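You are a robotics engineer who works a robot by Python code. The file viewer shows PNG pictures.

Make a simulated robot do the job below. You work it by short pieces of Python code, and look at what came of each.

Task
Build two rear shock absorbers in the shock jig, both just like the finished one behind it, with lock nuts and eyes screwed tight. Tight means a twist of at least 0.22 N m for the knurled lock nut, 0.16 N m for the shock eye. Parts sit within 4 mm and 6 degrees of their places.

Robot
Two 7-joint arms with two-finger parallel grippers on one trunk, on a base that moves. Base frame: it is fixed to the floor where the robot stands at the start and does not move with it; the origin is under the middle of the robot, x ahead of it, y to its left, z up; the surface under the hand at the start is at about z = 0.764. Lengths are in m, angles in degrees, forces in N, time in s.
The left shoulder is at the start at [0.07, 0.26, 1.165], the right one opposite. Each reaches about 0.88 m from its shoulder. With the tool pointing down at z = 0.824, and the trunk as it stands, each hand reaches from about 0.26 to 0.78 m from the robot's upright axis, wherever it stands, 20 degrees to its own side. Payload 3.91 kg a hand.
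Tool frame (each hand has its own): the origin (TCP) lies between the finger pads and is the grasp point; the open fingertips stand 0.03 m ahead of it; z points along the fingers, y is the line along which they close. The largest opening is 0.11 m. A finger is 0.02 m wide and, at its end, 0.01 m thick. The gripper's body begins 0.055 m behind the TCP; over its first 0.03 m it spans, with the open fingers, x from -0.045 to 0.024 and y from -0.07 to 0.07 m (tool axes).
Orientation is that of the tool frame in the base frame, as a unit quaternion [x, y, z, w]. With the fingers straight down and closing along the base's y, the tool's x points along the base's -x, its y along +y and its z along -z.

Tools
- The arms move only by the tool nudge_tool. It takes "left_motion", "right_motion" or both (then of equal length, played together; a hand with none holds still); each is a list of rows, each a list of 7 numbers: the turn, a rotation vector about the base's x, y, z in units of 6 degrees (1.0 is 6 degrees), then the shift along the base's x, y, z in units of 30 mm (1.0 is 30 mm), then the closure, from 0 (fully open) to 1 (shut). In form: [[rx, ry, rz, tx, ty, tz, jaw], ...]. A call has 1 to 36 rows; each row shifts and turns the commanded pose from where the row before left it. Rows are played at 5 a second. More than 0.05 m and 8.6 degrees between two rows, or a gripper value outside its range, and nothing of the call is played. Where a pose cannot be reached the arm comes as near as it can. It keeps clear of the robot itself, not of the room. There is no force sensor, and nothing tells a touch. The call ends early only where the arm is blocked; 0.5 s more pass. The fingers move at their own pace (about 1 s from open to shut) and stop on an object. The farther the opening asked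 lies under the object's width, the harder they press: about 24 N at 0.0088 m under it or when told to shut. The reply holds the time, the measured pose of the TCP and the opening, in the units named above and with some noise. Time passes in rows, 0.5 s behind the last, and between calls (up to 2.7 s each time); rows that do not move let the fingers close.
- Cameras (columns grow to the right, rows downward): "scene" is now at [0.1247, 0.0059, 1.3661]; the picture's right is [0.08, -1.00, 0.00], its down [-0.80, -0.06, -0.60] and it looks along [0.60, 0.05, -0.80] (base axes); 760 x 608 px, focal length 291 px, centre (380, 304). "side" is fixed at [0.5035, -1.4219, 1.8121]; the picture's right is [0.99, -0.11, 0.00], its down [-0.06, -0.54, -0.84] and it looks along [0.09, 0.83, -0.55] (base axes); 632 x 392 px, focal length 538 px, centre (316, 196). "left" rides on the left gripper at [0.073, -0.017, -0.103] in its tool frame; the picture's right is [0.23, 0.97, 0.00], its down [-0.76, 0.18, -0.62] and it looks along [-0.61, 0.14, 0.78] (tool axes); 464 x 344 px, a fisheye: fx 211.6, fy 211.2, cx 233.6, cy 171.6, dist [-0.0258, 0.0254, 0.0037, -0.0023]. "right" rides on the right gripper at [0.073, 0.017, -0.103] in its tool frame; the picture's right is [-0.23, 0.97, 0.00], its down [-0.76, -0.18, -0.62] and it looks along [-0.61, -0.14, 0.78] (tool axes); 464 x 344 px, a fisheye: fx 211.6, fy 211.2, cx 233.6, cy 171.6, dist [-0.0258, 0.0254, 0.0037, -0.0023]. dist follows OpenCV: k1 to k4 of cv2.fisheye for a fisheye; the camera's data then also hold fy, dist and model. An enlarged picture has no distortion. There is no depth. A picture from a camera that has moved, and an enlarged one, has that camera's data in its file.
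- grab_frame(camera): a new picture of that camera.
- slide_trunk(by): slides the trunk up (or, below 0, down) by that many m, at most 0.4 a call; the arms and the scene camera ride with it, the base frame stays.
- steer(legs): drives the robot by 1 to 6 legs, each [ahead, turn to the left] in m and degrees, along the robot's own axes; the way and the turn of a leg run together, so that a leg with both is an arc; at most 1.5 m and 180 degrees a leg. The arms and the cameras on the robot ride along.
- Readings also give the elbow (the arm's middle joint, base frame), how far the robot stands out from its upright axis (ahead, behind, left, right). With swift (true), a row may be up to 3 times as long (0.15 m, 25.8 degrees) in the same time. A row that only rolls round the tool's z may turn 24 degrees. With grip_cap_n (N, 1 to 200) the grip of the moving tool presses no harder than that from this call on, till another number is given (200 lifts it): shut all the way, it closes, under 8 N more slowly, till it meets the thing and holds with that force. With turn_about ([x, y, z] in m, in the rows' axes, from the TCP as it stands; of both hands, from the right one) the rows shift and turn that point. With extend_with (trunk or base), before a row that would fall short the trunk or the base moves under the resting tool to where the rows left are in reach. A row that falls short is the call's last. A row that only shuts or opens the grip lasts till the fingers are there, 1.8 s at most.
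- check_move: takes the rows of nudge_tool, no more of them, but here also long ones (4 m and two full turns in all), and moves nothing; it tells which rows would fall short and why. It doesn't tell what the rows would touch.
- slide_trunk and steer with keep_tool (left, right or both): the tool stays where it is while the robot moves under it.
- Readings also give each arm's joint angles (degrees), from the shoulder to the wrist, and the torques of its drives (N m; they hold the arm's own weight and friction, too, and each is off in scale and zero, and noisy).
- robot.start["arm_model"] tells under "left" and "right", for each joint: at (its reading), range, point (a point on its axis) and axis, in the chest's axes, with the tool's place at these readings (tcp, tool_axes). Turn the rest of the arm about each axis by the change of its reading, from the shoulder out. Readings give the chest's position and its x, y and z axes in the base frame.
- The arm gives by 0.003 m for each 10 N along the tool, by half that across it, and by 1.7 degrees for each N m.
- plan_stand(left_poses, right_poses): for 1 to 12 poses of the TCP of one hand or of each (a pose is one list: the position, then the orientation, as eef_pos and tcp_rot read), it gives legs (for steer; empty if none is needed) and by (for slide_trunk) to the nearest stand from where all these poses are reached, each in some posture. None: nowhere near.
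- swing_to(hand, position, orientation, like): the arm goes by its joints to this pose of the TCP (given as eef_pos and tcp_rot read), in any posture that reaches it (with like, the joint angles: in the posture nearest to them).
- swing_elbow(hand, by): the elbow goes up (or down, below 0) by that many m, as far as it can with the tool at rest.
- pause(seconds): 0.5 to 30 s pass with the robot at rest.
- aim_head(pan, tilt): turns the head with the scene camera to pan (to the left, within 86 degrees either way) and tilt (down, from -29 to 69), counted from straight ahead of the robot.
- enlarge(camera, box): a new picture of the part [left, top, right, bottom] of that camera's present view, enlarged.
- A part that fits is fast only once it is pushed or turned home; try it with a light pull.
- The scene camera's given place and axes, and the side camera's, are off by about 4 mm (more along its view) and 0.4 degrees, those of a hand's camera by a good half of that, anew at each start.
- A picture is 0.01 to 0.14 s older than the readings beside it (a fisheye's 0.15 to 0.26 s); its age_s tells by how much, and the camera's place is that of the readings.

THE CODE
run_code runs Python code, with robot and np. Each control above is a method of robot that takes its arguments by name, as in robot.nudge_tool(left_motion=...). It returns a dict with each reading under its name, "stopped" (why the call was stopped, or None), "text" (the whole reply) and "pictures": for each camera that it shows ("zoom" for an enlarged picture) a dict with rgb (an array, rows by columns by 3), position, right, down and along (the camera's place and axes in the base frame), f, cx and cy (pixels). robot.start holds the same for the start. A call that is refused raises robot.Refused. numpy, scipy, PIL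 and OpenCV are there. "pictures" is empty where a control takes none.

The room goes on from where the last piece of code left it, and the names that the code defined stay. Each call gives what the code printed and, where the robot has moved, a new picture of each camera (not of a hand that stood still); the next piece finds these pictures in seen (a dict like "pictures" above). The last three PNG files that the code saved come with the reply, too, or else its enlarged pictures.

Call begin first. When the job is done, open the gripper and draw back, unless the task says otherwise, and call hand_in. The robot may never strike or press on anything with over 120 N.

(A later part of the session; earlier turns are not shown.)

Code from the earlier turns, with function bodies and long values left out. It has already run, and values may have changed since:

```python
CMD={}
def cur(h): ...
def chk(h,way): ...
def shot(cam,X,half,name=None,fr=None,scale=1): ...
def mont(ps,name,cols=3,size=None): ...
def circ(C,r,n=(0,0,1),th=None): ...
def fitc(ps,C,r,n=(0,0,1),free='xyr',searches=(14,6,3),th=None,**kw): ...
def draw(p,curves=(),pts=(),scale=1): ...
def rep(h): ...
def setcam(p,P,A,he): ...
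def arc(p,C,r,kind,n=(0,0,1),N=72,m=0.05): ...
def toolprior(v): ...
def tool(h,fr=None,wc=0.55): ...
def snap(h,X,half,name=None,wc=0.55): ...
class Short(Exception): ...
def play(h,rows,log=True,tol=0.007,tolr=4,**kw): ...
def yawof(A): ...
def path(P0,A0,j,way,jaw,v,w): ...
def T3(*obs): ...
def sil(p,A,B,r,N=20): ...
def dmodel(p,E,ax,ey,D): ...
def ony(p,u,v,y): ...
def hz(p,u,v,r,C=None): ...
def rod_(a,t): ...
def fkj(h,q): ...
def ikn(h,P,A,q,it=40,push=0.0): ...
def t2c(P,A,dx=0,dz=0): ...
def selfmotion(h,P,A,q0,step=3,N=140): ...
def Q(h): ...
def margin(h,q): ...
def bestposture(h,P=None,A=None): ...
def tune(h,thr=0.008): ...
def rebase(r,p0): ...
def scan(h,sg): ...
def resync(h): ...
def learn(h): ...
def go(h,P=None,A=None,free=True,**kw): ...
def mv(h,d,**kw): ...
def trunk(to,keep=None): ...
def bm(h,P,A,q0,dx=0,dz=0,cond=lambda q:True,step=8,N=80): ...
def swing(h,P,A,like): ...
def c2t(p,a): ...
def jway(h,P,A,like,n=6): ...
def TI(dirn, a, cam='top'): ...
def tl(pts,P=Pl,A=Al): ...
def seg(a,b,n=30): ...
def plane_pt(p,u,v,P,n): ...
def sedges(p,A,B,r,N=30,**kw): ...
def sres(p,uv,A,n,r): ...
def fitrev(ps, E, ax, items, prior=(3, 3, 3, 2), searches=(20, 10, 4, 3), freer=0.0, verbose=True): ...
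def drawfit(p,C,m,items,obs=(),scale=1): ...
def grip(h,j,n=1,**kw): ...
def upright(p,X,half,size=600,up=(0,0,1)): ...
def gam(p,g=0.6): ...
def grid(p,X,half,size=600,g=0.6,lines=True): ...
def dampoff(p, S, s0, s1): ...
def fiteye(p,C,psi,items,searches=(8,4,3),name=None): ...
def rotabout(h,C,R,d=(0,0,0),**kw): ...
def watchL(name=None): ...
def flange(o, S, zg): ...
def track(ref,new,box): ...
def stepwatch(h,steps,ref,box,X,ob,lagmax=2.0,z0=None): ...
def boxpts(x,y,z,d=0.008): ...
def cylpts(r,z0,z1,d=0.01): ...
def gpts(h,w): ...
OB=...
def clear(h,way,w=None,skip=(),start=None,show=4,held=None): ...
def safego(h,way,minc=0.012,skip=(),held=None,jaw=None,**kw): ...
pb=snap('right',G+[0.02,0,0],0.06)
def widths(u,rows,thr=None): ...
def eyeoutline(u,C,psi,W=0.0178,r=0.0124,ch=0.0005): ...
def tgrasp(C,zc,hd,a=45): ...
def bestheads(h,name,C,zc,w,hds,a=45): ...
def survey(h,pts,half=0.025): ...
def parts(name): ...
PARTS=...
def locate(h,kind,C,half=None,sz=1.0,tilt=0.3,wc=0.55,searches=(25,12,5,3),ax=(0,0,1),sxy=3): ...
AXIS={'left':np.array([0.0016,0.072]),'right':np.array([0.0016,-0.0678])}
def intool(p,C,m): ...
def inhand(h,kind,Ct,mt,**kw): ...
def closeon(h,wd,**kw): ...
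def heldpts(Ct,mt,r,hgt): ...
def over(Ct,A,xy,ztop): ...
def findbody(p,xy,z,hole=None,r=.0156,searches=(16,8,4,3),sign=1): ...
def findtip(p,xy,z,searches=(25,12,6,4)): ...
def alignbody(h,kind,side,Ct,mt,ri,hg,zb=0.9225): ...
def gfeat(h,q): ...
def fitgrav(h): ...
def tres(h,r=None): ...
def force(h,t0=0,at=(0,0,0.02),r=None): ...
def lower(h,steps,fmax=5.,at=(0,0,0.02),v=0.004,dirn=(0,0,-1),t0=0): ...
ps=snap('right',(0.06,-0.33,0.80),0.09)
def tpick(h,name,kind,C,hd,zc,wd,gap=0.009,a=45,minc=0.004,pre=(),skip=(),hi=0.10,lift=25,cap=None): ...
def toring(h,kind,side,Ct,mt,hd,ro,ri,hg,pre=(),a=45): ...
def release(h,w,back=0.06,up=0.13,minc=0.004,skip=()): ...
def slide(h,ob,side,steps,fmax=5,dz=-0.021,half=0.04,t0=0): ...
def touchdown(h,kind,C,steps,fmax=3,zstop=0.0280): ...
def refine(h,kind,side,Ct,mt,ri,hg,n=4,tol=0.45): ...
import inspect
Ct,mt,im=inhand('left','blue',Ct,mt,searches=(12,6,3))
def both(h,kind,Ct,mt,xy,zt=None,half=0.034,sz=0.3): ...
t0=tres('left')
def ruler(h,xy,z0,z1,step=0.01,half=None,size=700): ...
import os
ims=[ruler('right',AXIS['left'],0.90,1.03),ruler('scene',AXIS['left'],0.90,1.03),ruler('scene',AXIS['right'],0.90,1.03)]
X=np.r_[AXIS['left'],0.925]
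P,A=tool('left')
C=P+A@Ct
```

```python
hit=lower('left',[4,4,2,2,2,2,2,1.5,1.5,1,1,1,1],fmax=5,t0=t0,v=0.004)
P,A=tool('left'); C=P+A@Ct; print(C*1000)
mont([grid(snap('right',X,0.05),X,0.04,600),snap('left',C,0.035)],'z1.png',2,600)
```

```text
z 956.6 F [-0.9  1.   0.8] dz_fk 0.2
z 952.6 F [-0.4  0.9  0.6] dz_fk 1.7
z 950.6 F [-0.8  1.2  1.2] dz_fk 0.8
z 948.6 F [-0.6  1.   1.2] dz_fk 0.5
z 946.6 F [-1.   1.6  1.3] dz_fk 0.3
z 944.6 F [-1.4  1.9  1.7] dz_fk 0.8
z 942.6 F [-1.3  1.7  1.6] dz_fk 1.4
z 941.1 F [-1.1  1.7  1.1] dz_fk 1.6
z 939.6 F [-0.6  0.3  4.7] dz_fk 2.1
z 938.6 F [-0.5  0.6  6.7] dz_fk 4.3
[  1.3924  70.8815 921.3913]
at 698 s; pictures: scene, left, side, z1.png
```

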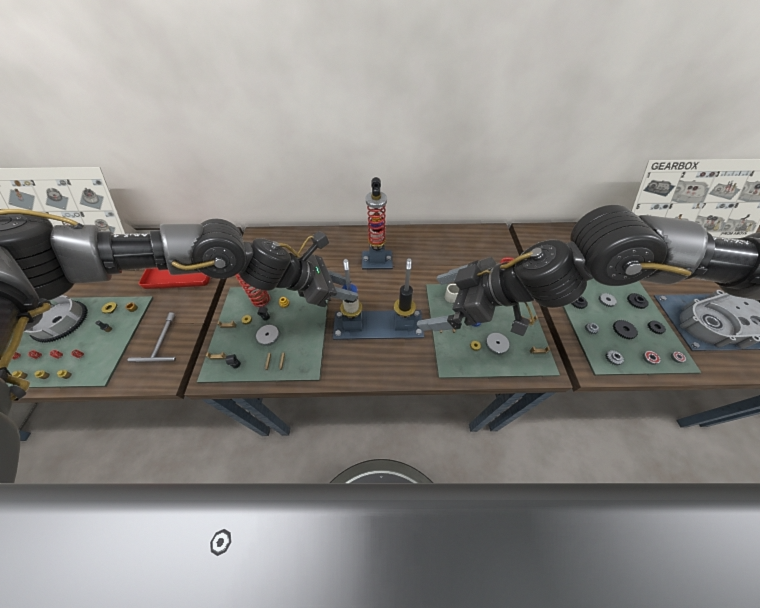

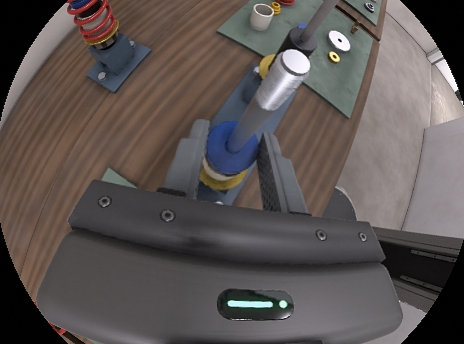

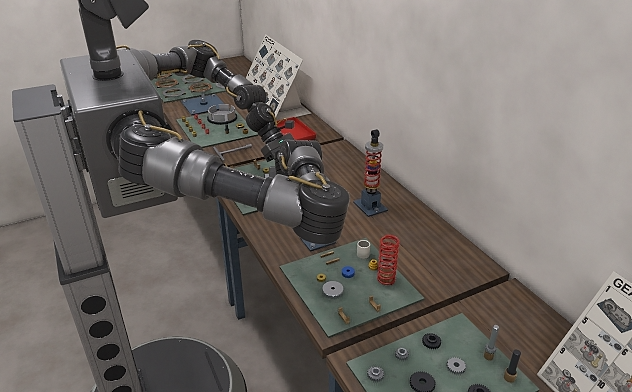

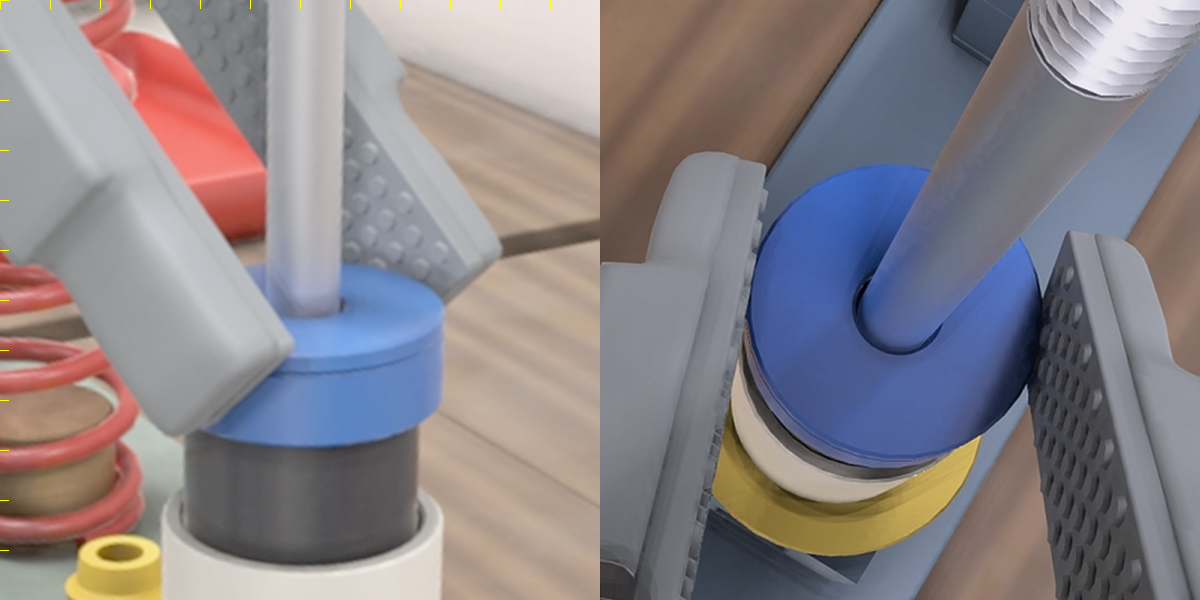

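```python
mv('left',(0,0,1),quiet=True)
release('left',0.054,up=0.04)
OB['blueL']=(0.0016,0.072,0.019,0.926)
X=np.r_[AXIS['left'],0.91]
im1=grid(snap('right',X,0.08),X,0.07,600)
Xf=np.array([0.255,0.002,0.93])
mont([im1,grid(shot('scene',Xf,0.13),Xf,0.12,600)],'z1.png',2,600)
```

```text
left width 0.0485
left width 0.0544
clear: finger-bodyL 11, finger-slvL 18, finger-rodL 22
left cmd [ -19.7  123.4 1072. ] read-cmd [ 1.2  0.5 -0.1] fk-cmd [-0.   0.3  0.5] deg [ 0.14  0.   -0.07] w 0.0544 q [93.6, 46.2, -99.0, 117.4, -38.3, -3.4, -87.8]
at 702 s; pictures: scene, left, side, z1.png
```

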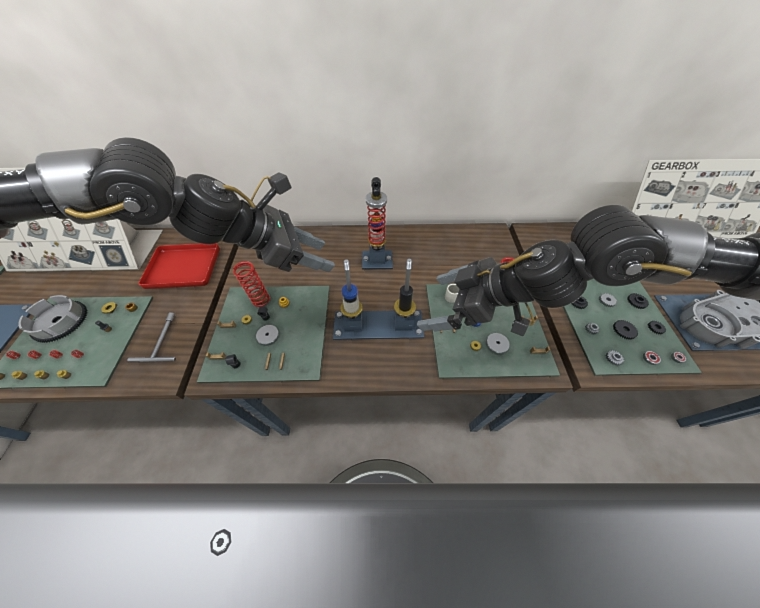

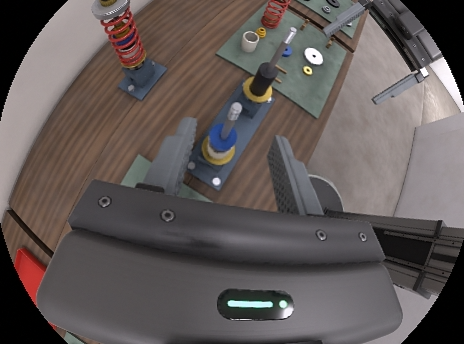

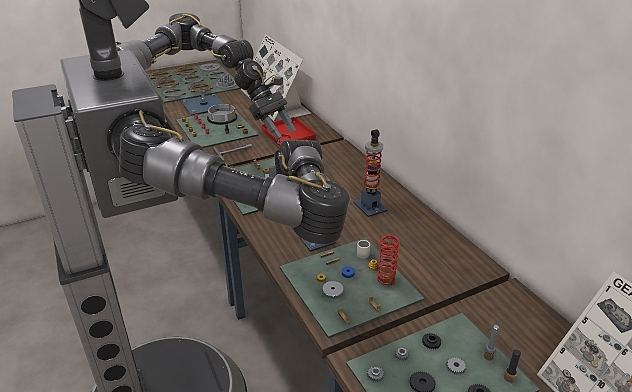

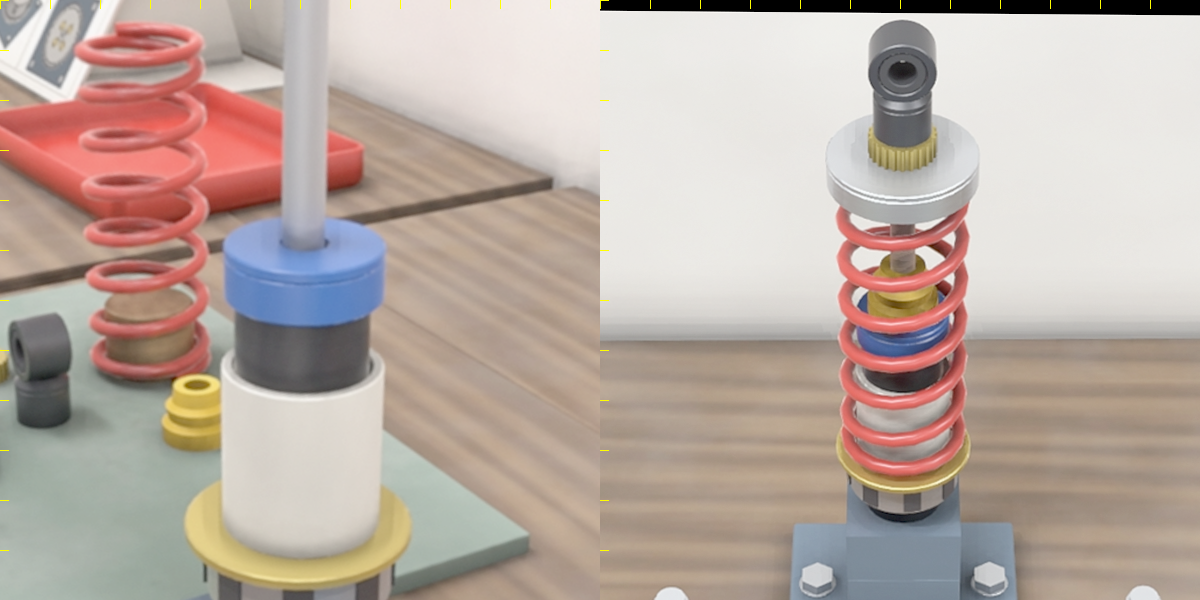

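```python
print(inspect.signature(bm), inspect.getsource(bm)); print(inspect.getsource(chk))
CbL=np.array([0.0746,0.279,0.7896])
for hd in (-60,-45,-30,-15,0,15,30):
    P,A=tgrasp(CbL,0.7692,hd)
    print(hd,end=' '); clear('left',[(P,A)],w=0.04,skip=('bumpL','table'),start=(P+[0,0,0.1],A),show=3)
    print('   ',chk('left',[(P+[0,0,0.2],A),(P,A)])[:200])
```

```text
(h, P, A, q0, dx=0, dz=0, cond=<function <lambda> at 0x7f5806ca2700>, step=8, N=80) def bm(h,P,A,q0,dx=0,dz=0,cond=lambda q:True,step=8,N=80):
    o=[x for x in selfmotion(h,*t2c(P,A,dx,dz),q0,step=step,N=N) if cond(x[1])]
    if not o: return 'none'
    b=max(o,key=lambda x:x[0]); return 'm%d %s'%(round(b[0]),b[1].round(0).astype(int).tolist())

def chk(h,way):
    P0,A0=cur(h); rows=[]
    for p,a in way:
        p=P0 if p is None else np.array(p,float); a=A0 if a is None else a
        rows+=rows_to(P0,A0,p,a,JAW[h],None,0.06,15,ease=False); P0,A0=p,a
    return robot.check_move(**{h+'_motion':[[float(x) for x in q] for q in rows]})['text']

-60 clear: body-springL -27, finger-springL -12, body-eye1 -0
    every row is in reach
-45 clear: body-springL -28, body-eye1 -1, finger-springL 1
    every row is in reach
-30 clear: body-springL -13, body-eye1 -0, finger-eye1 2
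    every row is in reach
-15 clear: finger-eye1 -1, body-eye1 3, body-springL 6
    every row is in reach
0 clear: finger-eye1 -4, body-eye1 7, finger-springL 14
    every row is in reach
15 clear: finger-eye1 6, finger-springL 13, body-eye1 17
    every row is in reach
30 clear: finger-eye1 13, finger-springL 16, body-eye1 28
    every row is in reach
at 702 s; pictures: scene, side
```

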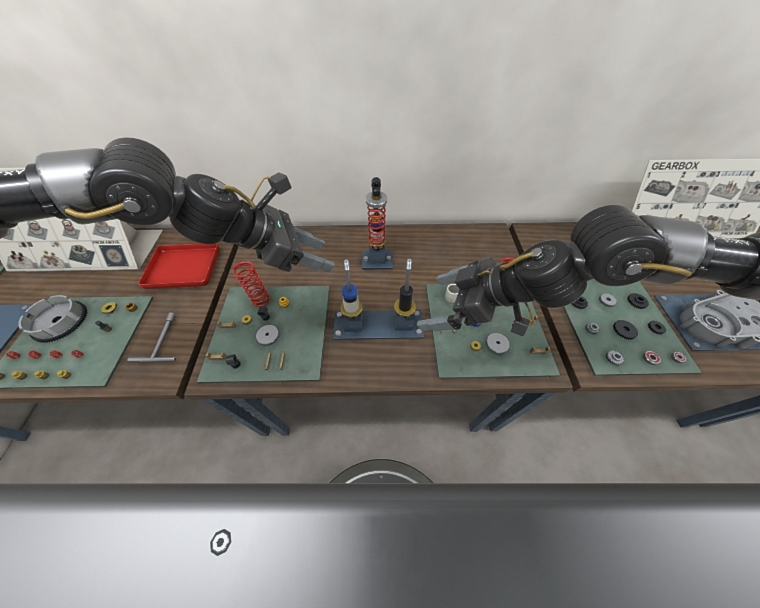

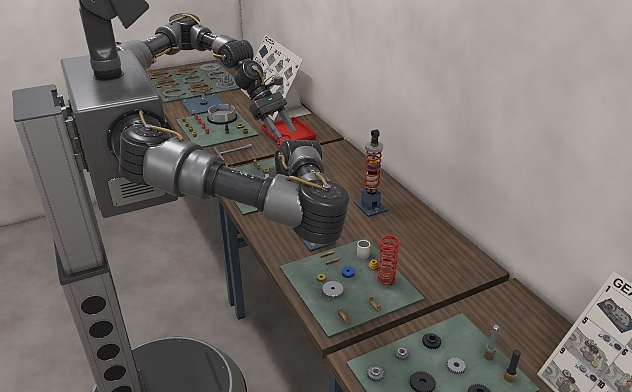

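```python
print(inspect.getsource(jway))
P,A=tgrasp(CbL,0.7692,30)
way=[((-0.03,0.22,1.05),TI(-30,45)),(P+[-0.01,-0.01,0.17],A),(P+[0,0,0.06],A)]
jway('left',way)
safego('left',way,jaw=1-0.042/0.11,minc=0.01)
pb=snap('left',CbL,0.025); ps=snap('left',(0.09,0.35,0.85),0.09); pe=snap('left',(0.027,0.325,0.79),0.04)
mont([pb,ps,pe],'z1.png',3,600)
```

```text
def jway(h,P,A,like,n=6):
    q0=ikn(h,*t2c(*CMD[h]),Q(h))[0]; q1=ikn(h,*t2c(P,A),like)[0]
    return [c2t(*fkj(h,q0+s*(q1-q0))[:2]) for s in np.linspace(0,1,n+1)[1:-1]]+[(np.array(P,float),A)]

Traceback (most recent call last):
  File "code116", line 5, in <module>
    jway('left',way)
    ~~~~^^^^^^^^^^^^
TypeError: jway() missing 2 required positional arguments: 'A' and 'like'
at 702 s; pictures: none, as the robot has not moved
```

```python
print(bm('left',P,A,Q('left')))
safego('left',way,jaw=1-0.042/0.11,minc=0.01)
pb=snap('left',CbL,0.025); ps=snap('left',(0.09,0.35,0.85),0.09); pe=snap('left',(0.027,0.325,0.79),0.04)
mont([pb,ps,pe],'z1.png',3,600)
```

```text
m43 [52, 31, -83, 83, -39, -72, -40]
clear: finger-springL 13, finger-eye1 21, finger-bumpL 42
left cmd [ 62.4 271.9 857.5] read-cmd [0.5 0.2 0.9] fk-cmd [0.4 1.4 1.1] deg [ 0.04 -0.36  0.07] w 0.0422 q [83.5, 20.2, -124.6, 91.1, -66.2, -50.7, 18.4]
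at 708 s; pictures: scene, left, side, z1.png
```

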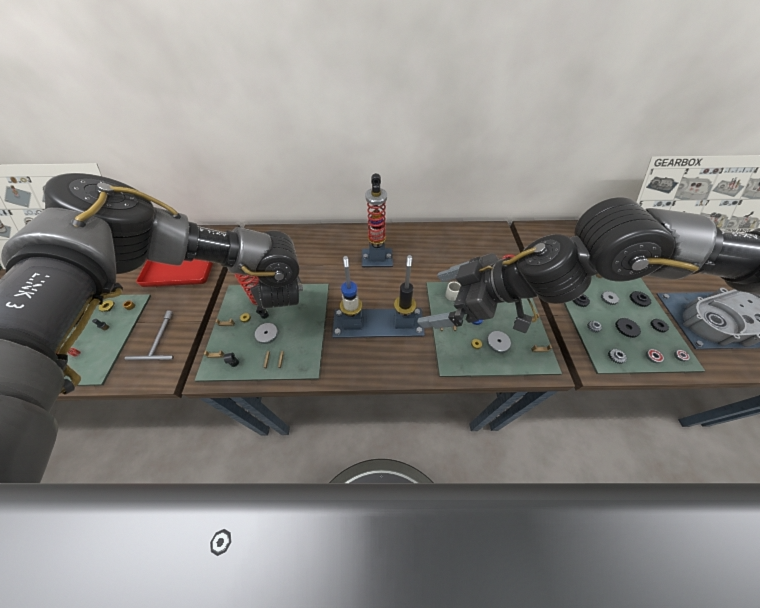

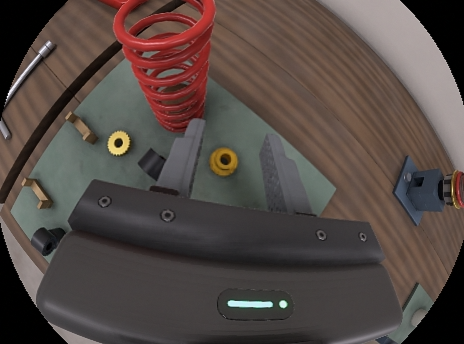

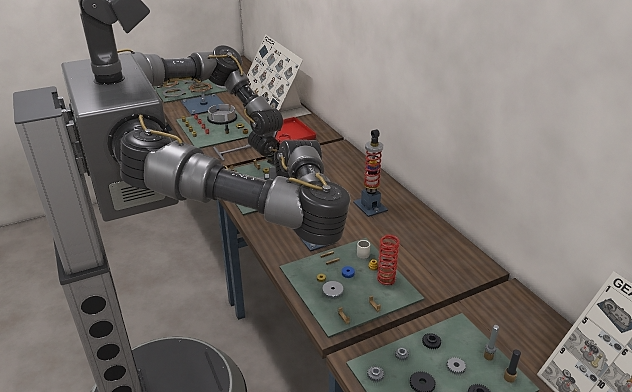

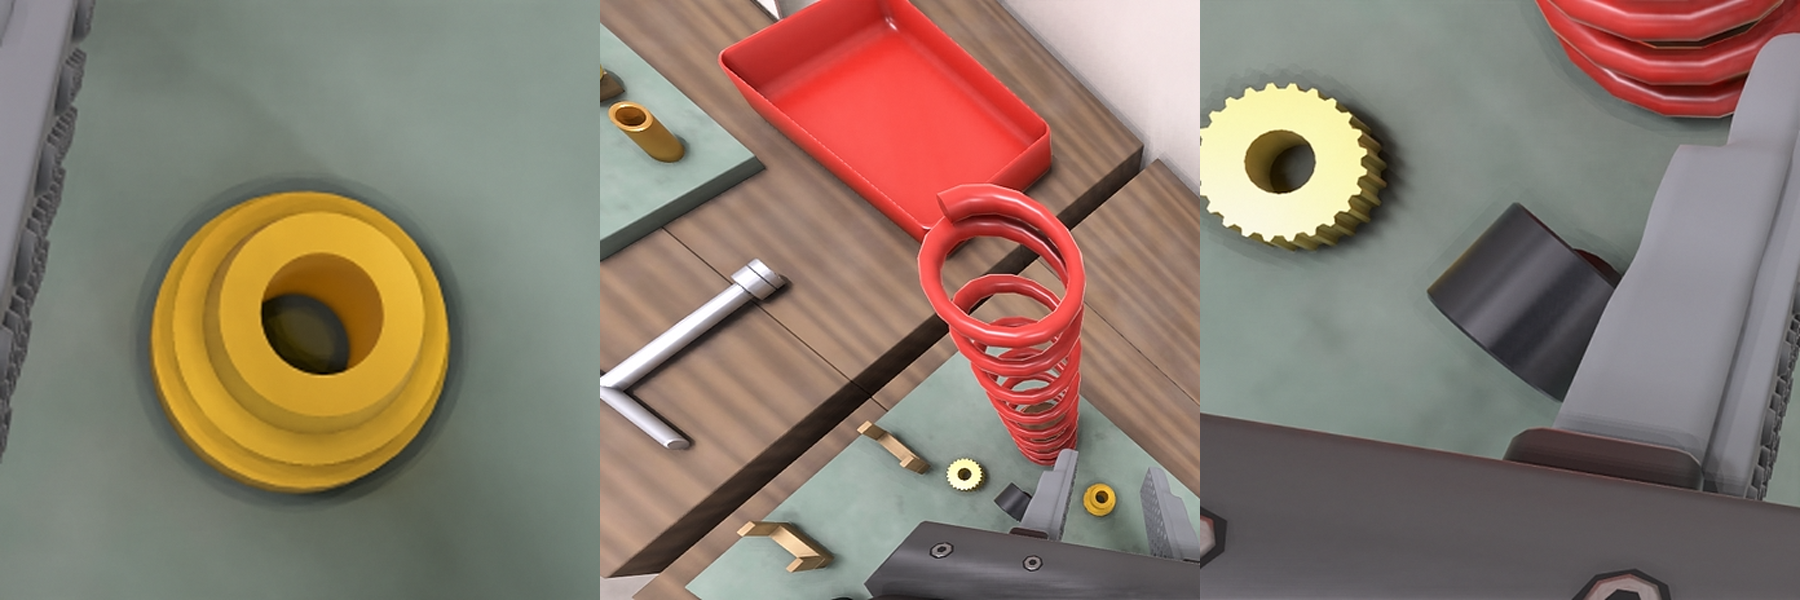

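```python
PARTS['bump']=[('circ',0,0.00536,'all',0),('circ',0,0.009,'far',0)]
x,e,E=fitc(pb,CbL,0.00536,free='xyr',searches=(30,12,5,3),sign=1); print(x*1000,e)
x2,e,E2=fitc(pb,x[:3],0.009,free='xyr',searches=(6,4,3),sign=-1); print(x2*1000,e)
x3,e,E3=fitc(pb,x[:3]-[0,0,0.015],0.0138,free='xyr',searches=(16,8,4,3),sign=(-1,0,1),th=lambda p,x:arc(p,x[:3],x[3],'far')); print(x3*1000,e)
i1=draw(pb,[circ(x[:3],x[3]),circ(x2[:3],x2[3]),circ(x3[:3],x3[3])],E+E2+E3)
sx,sy=OB['springL'][:2]
i2=draw(ps,[circ((sx,sy,z),.026) for z in (0.909,0.77)]+[circ((0.027,0.325,0.803),0.016)])
i3=draw(pe,[circ((0.027,0.325,0.803),0.016),circ((0.0165,0.3744,0.7775),0.0125),circ((sx,sy,0.77),.026)])
mont([i1,i2,i3],'z1.png',3,600)
```

```text
[ 74.8742 277.2785 789.6      5.3782] 0.0070032170537689484
[ 74.8719 277.2756 789.6      8.993 ] 0.014038453597185637
[ 74.9731 277.2747 774.6     14.0035] 0.06606486133643615
at 708 s; pictures: z1.png
```

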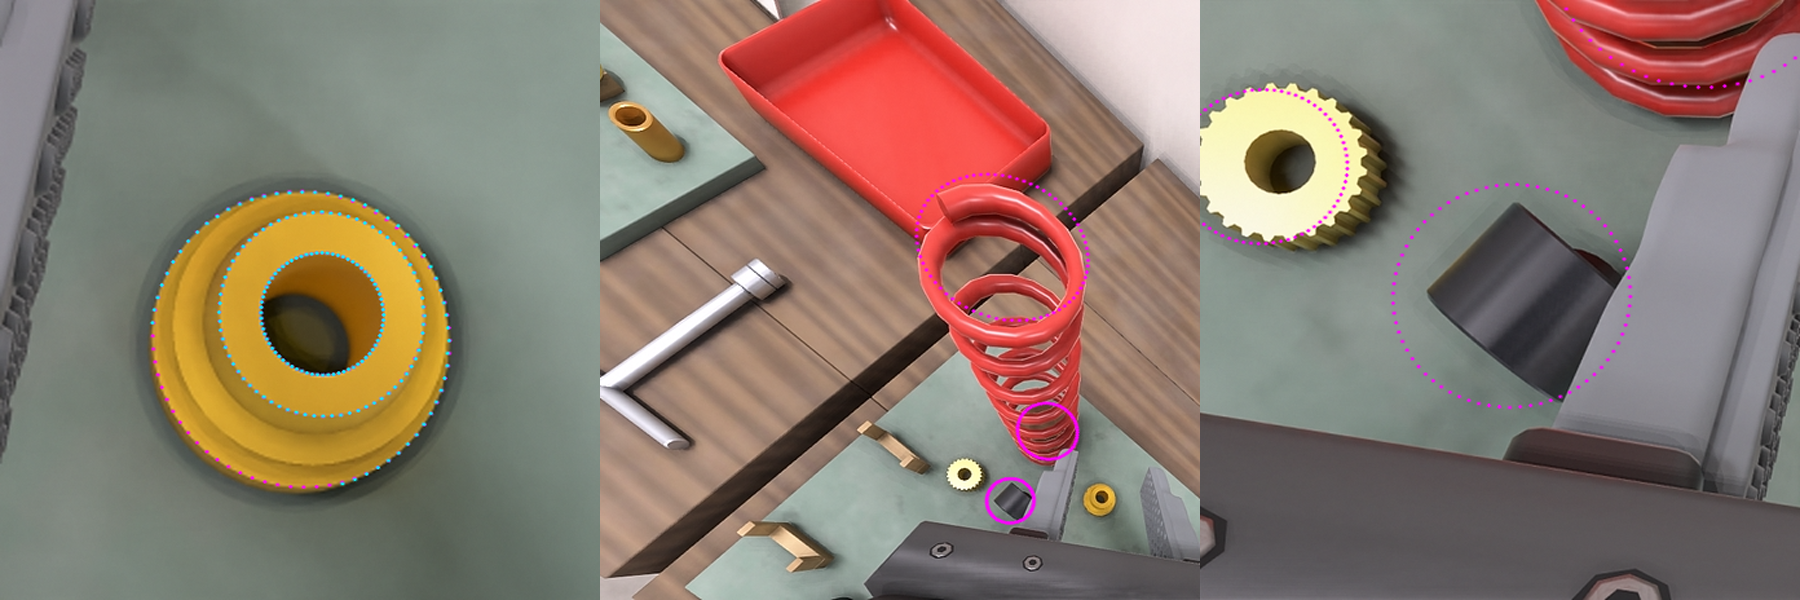

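```python
OB['springL']=(0.089,0.3475,0.0265,0.914)
PARTS['bump']=[('circ',0,0.00537,'all',1),('circ',0,0.009,'far',-1),('circ',-0.015,0.014,'far',(-1,0,1))]
h='left'; grip(h,1-0.038/0.11)
Cf=x[:3].copy(); P,A=tgrasp(Cf,0.7692,30)
safego(h,[(P+[0,0,0.03],A)],minc=0.006,skip=('bumpL','table'),v=0.015)
Cf,m,im0,p=locate(h,'bump',Cf,half=0.024)
P,A=tgrasp(Cf,0.7692,30); safego(h,[(P+[0,0,0.012],A),(P,A)],minc=0.006,skip=('bumpL','table'),v=0.01)
Cf,m,im1,p=locate(h,'bump',Cf,half=0.024,searches=(12,5,3)); Ct,mt=intool(p,Cf,m)
d=(tgrasp(Cf,0.7692,30)[0]-p['tool'][0])*1000; print('offset',d.round(2),'F',force(h).round(1),Ct*1000)
mont([im0,im1],'z1.png',2,600)
```

```text
left width 0.0382
clear: finger-springL 13, finger-eye1 15, body-eye1 49
left cmd [ 62.6 270.2 827.5] read-cmd [ 0.  -0.1  0.1] fk-cmd [1.1 1.3 0.5] deg [ 0.15 -0.3   0.07] w 0.0382 q [80.2, 19.0, -125.8, 86.6, -61.1, -51.5, 14.7]
fit [ 73.56 278.43 789.03] axis [-0.0004 -0.0001  1.    ] dr [ 0. -0. -0.] n 158 inl 0.97
clear: finger-eye1 14, finger-springL 14, body-capL 29
left cmd [ 61.3 271.4 797.5] read-cmd [-0.4  0.   0.5] fk-cmd [-1.2  0.7  1.2] deg [ 0.04 -0.31  0.03] w 0.0382 q [75.3, 19.6, -124.0, 82.2, -55.5, -53.9, 8.0]
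fit [ 73.9  277.81 788.74] axis [-0.0001  0.0004  1.    ] dr [ 0. -0. -0.] n 150 inl 0.97
offset [ 0.54 -0.64 -0.25] F [-1.3 -0.5  4.7] [ 3.6761  0.8276 16.4779]
at 711 s; pictures: scene, left, side, z1.png
```

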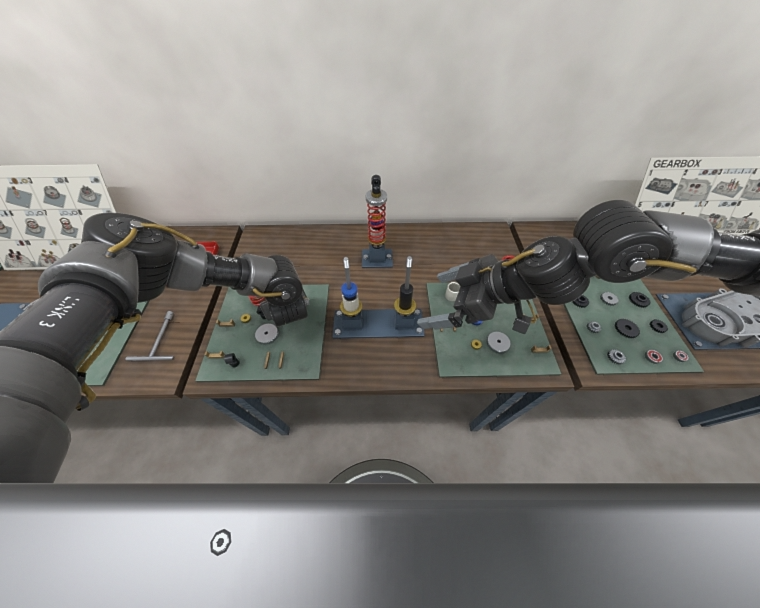

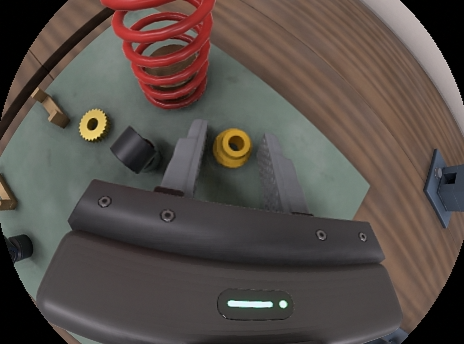

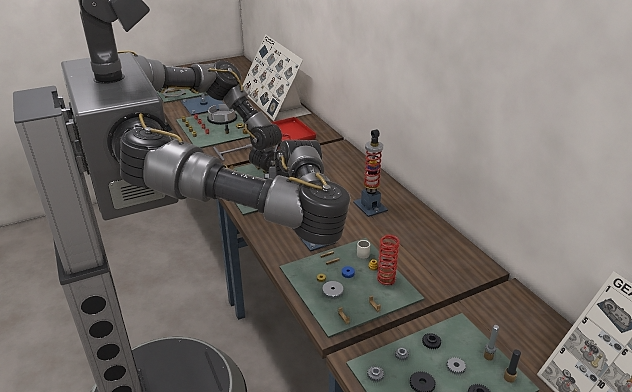

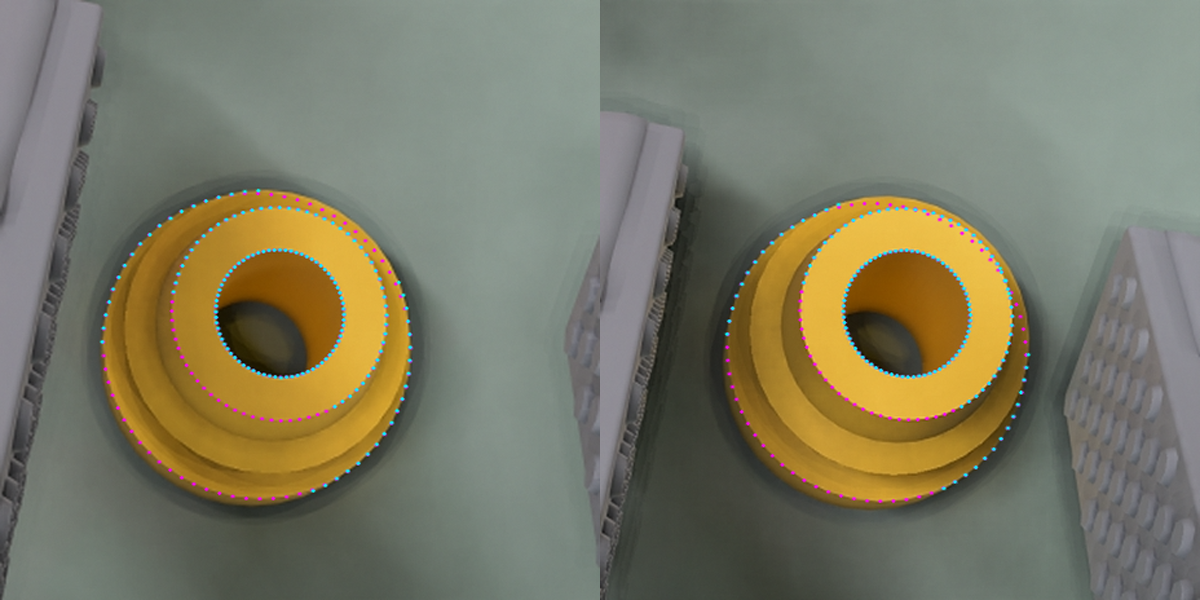

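```python
mv(h,(d[0],d[1],0),quiet=True); Ct=Ct-A.T@np.r_[d[:2],0]/1000
closeon(h,0.028); mv(h,(0,0,25),v=0.008); OB.pop('bumpL',None)
print(force(h))
Ct,mt,im2=inhand(h,'bump',Ct*[1,0,1],mt,half=0.022,searches=(16,8,4,3))
mont([im2],'z1.png',1,700)
```

```text
left width 0.0331
left width 0.0265
left cmd [ 61.8 270.7 822.5] read-cmd [0.2 0.2 1.1] fk-cmd [-0.4  0.8  1.5] deg [ 0.14 -0.28  0.06] w 0.0265 q [77.4, 20.8, -121.6, 85.6, -60.7, -54.0, 10.5]
[-1.0641 -0.0458  4.2749]
fit [ 74.77 278.19 814.78] axis [-0.0192 -0.0006  0.9998] dr [ 0. -0.  0.] n 144 inl 0.95
in hand [ 4.58  0.08 16.31] tilt from vertical [-1.1  -0.03]
at 715 s; pictures: scene, left, side, z1.png
```

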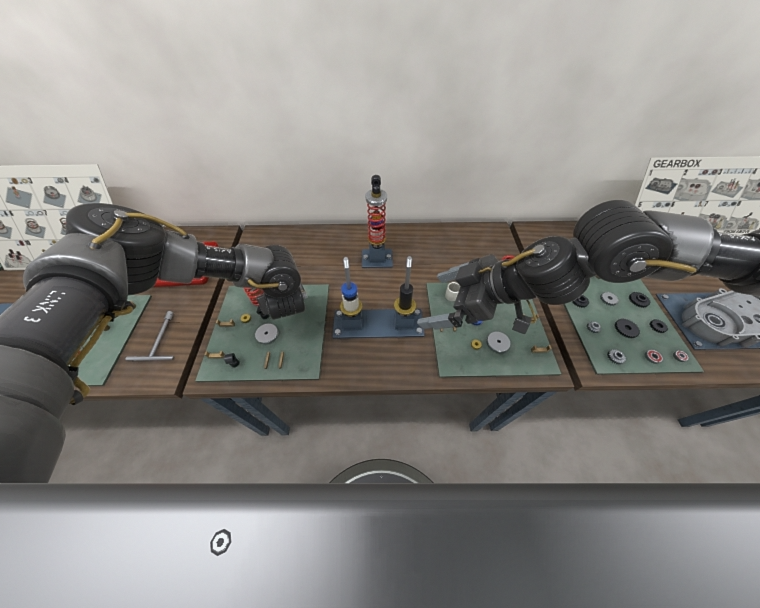

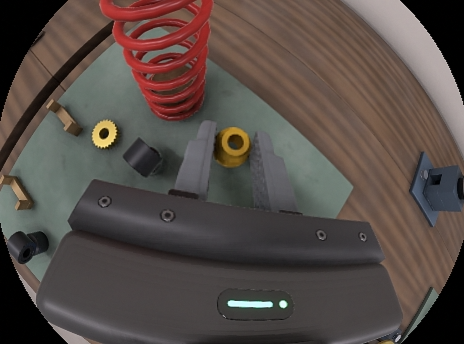

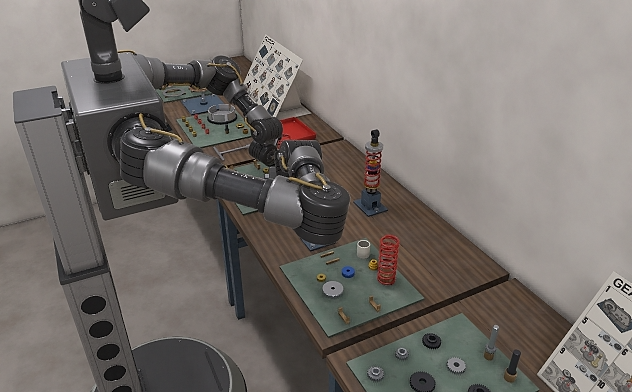

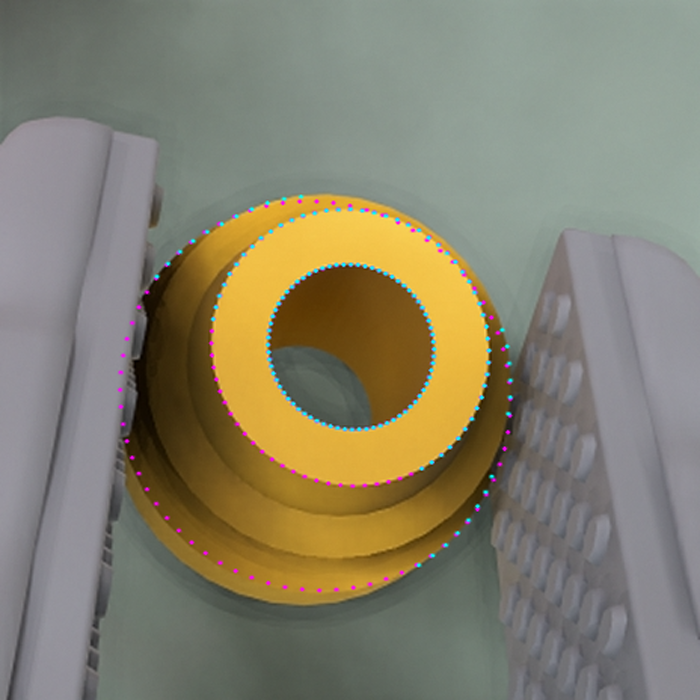

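```python
ZT=1.023
PARTS['bump']=[('circ',0,0.00537,'all',1),('circ',0,0.009,'far',-1),('circ',-0.022,0.00537,'far',0)]
mt=CMD[h][1].T@np.array([0,0,1.]); Ct,mt,im2=inhand(h,'bump',Ct,mt,half=0.022,searches=(10,6,4,3))
H=heldpts(Ct,mt,0.014,0.022); A=TI(-68,45); fw=np.array([np.cos(np.radians(-68)),np.sin(np.radians(-68)),0]); P0=CMD[h][0]
safego(h,[(P0+[0,-0.01,0.16],None),((-0.02,0.2,1.07),TI(-25,45)),(over(Ct,A,AXIS['left']-0.03*fw[:2],ZT+0.03),A)],held=H,minc=0.008)
Cf,m,t,p,im=both(h,'bump',Ct,mt,AXIS['left']+np.array([0,-0.002]),half=0.03)
mont([im2,im],'z1.png',2,700); print((t-Cf)*1000)
```

```text
fit [ 74.6  278.12 815.36] axis [-0.     -0.0028  1.    ] dr [ 0. -0. -0.] n 143 inl 0.99
in hand [ 4.86  0.06 15.77] tilt from vertical [-0.   -0.16]
clear: held-rodL 12, finger-springL 18, finger-eye1 20
left cmd [ -15.1  113.4 1060.7] read-cmd [-1.   0.7 -0.3] fk-cmd [ 0.2 -1.   0.4] deg [-0.05  0.03  0.01] w 0.0265 q [100.3, 43.1, -110.2, 116.6, -30.1, -3.0, -85.7]
fit [ -10.18  100.26 1052.8 ] axis [ 0.0009 -0.0046  1.    ] dr [ 0. -0. -0.] n 137 inl 0.99
tip [   0.51   68.51 1023.  ] res 0.187 n 61
[ 10.6859 -31.7488 -29.7965]
at 721 s; pictures: scene, left, side, z1.png
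```

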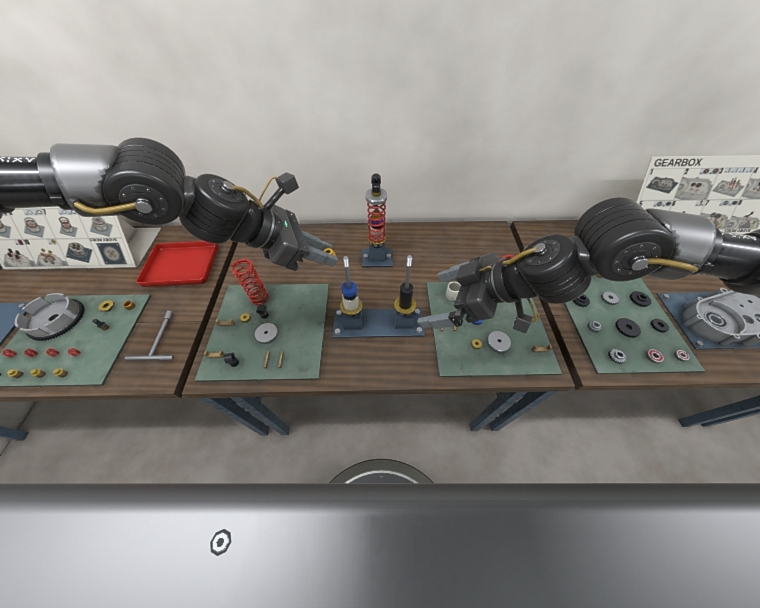

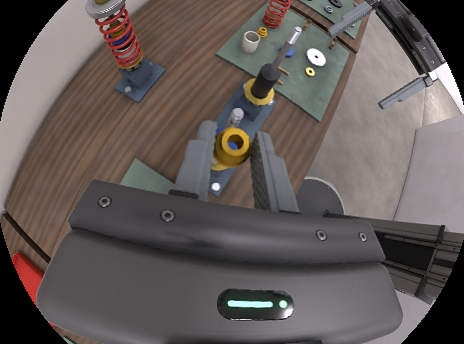

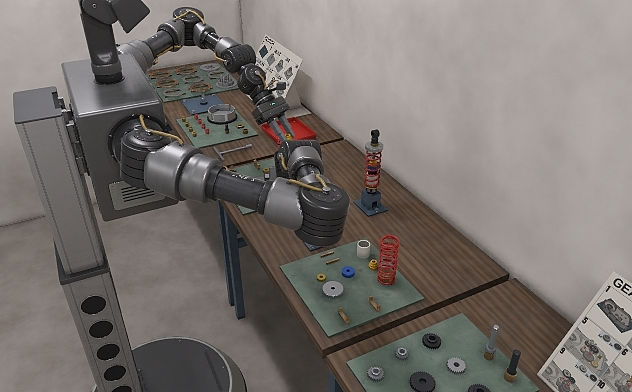

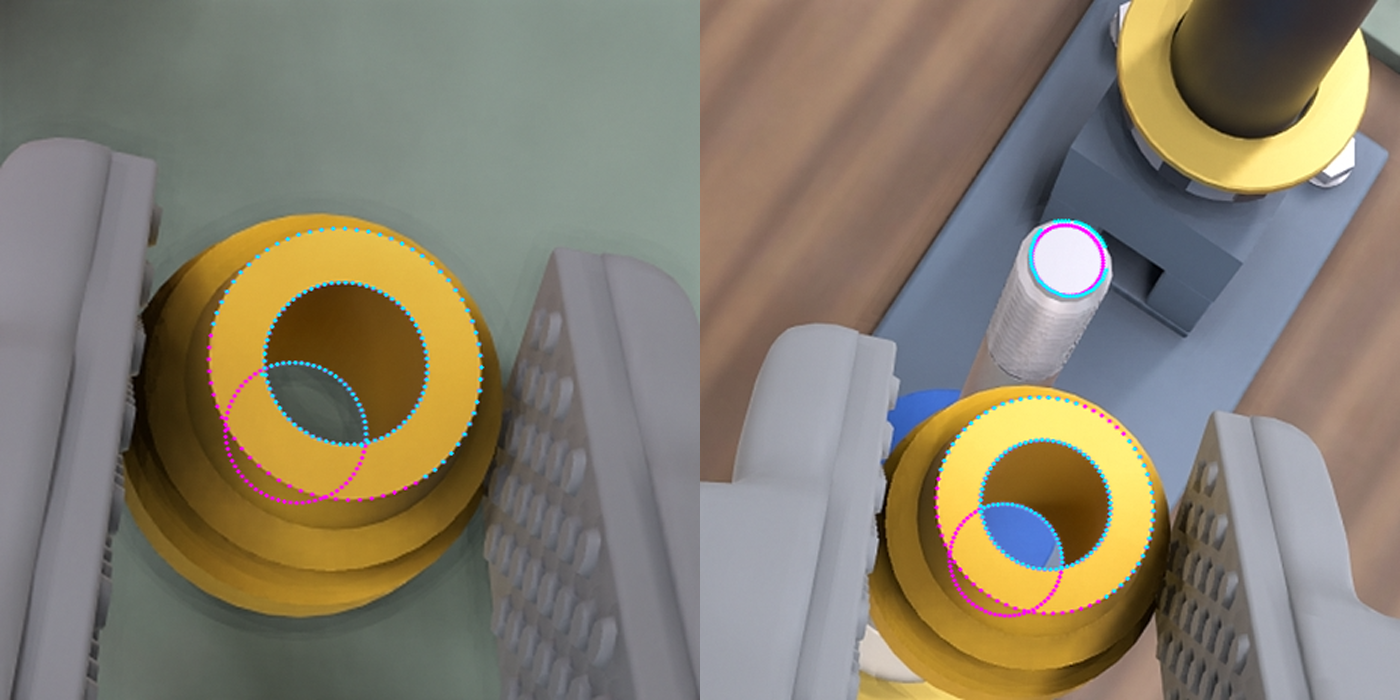

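```python
def findtip(p,xy,z,searches=(25,12,6,4),th=None):
    x,e,E=fitc(p,np.r_[xy,z],.00392,free='xy',searches=searches,sign=-1,th=th); print('tip',(x[:3]*1000).round(2),'res',round(e,3),'n',len(E[0])); return x[:3],E
d=(t-Cf)*1000
mv(h,(d[0],d[1]+0.4,0),v=0.015,quiet=True); mv(h,(0,0,-4.5),v=0.006,quiet=True); t0=tres(h)
P,A=tool(h); C=P+A@Ct; p=snap(h,C,0.018); IT=PARTS['bump']; Cf,m,obs=fitrev(p,C,A@mt,IT,prior=(1,1,0.3,0.5),searches=(10,5,3))
q=dict(p); q['rgb']=drawfit(p,Cf,m,IT,obs)
X=np.r_[AXIS['left'],1.02]
mont([draw(q,[circ(np.r_[(Cf-0.022*m)[:2],ZT],.0039)]),grid(snap('right',X,0.03),X,0.025,700)],'z1.png',2,700)
```

```text
fit [   1.61   68.91 1048.06] axis [ 0.0003 -0.0062  1.    ] dr [ 0. -0.  0.] n 143 inl 0.99
at 723 s; pictures: scene, left, side, z1.png
```

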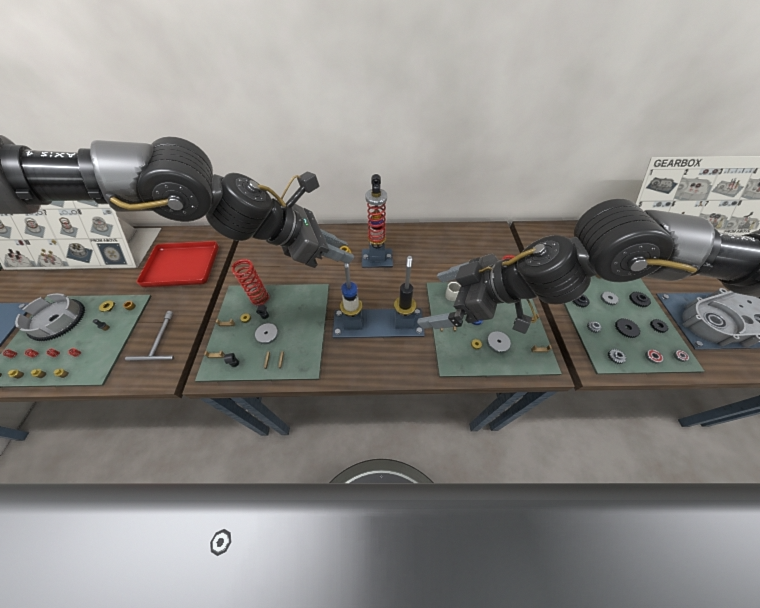

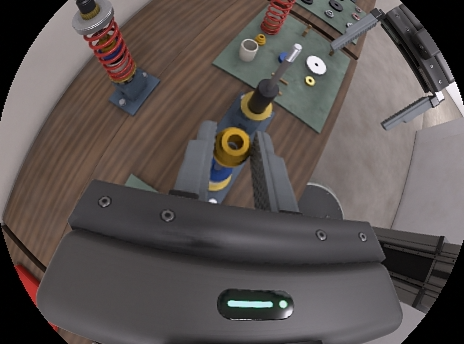

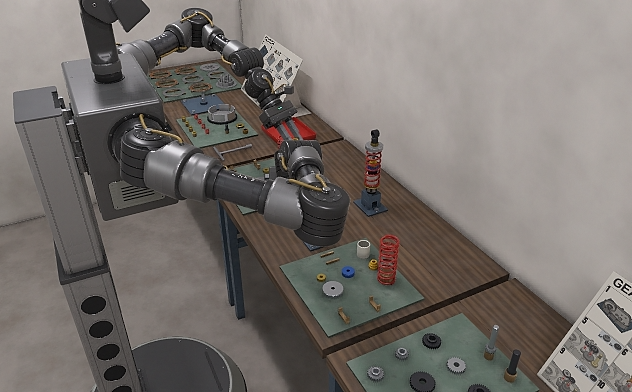

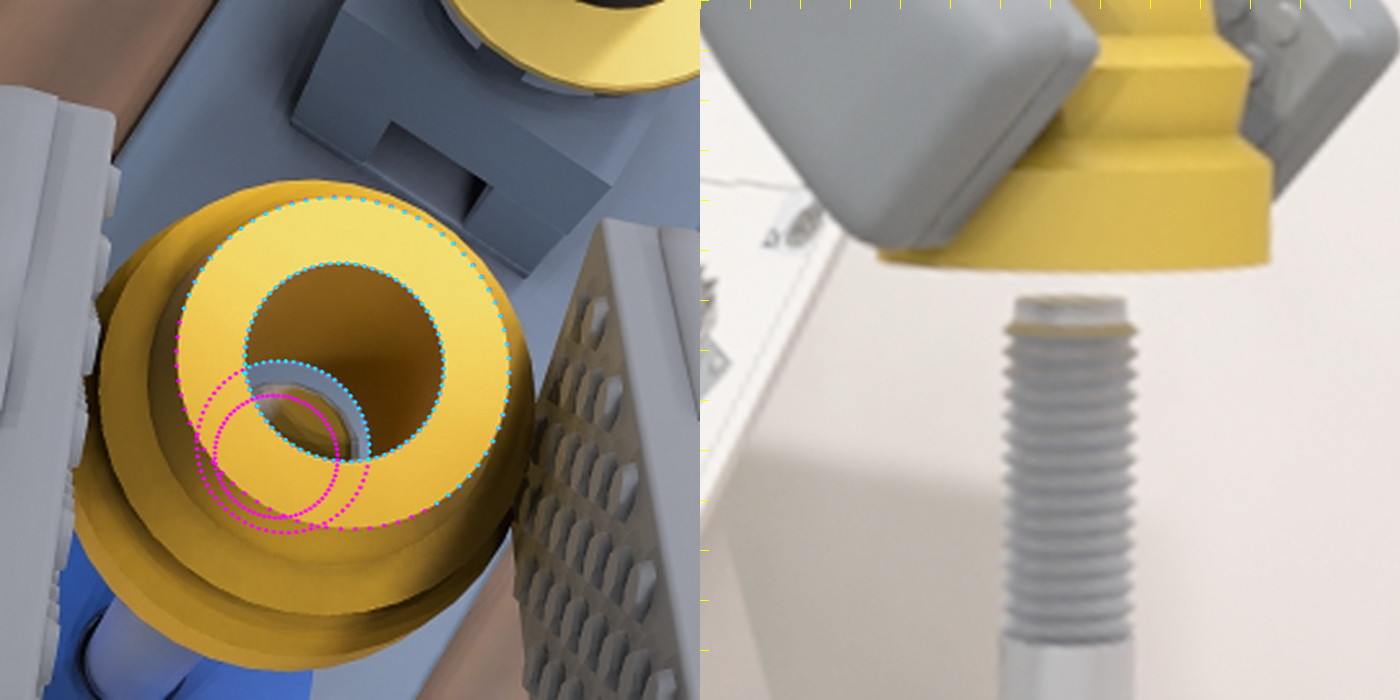

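```python
hit=lower(h,[2,2,2,2,3,5,8,(0,0.3,-10),(0,0.4,-12),(0,0.4,-12),(0,0.4,-12),(0,0.4,-12),(0,0.3,-12)],fmax=4,t0=t0,v=0.006)
if not hit: hit=lower(h,[3,2,1.5,1,1,1,1,1,1],fmax=5,t0=t0)
X=np.r_[AXIS['left'],0.935]
P,A=tool('left'); C=P+A@Ct; print(C*1000)
mont([grid(snap('right',X,0.05),X,0.04,600),snap('left',C,0.035)],'z1.png',2,600)
```

```text
z 1054.2 F [-1.   1.9  1.5] dz_fk -0.1
z 1052.2 F [-1.1  1.7  1.5] dz_fk 0.2
z 1050.2 F [-1.2  1.9  1.7] dz_fk 0.5
z 1048.2 F [-1.4  2.1  2. ] dz_fk 1.2
z 1045.2 F [-0.9  1.7  1.5] dz_fk 0.1
z 1040.2 F [-0.8  1.4  1.4] dz_fk 1.2
z 1032.2 F [-1.1  2.2  1.7] dz_fk -0.2
z 1022.2 F [-0.3  0.7  0.8] dz_fk 0.9
z 1010.2 F [-0.9  1.3  1.8] dz_fk 0.5
z 998.2 F [-0.9  2.2  1.9] dz_fk 1.2
z 986.2 F [-1.3  1.9  1.8] dz_fk -0.1
z 974.2 F [-1.4  2.2  2.2] dz_fk 1.1
z 962.2 F [-1.2  2.7  2.5] dz_fk -0.1
z 959.2 F [-2.   3.1  3.3] dz_fk 0.3
z 957.2 F [-1.4  2.3  2.5] dz_fk -0.4
z 955.7 F [-1.1  1.6  2.1] dz_fk 0.5
z 954.7 F [-1.5  2.4  2.6] dz_fk 0.6
z 953.7 F [-0.8  1.2  3.5] dz_fk 1.0
z 952.7 F [-1.1  1.3  6.1] dz_fk 1.6
[  1.5201  70.7891 946.187 ]
at 737 s; pictures: scene, left, side, z1.png
```

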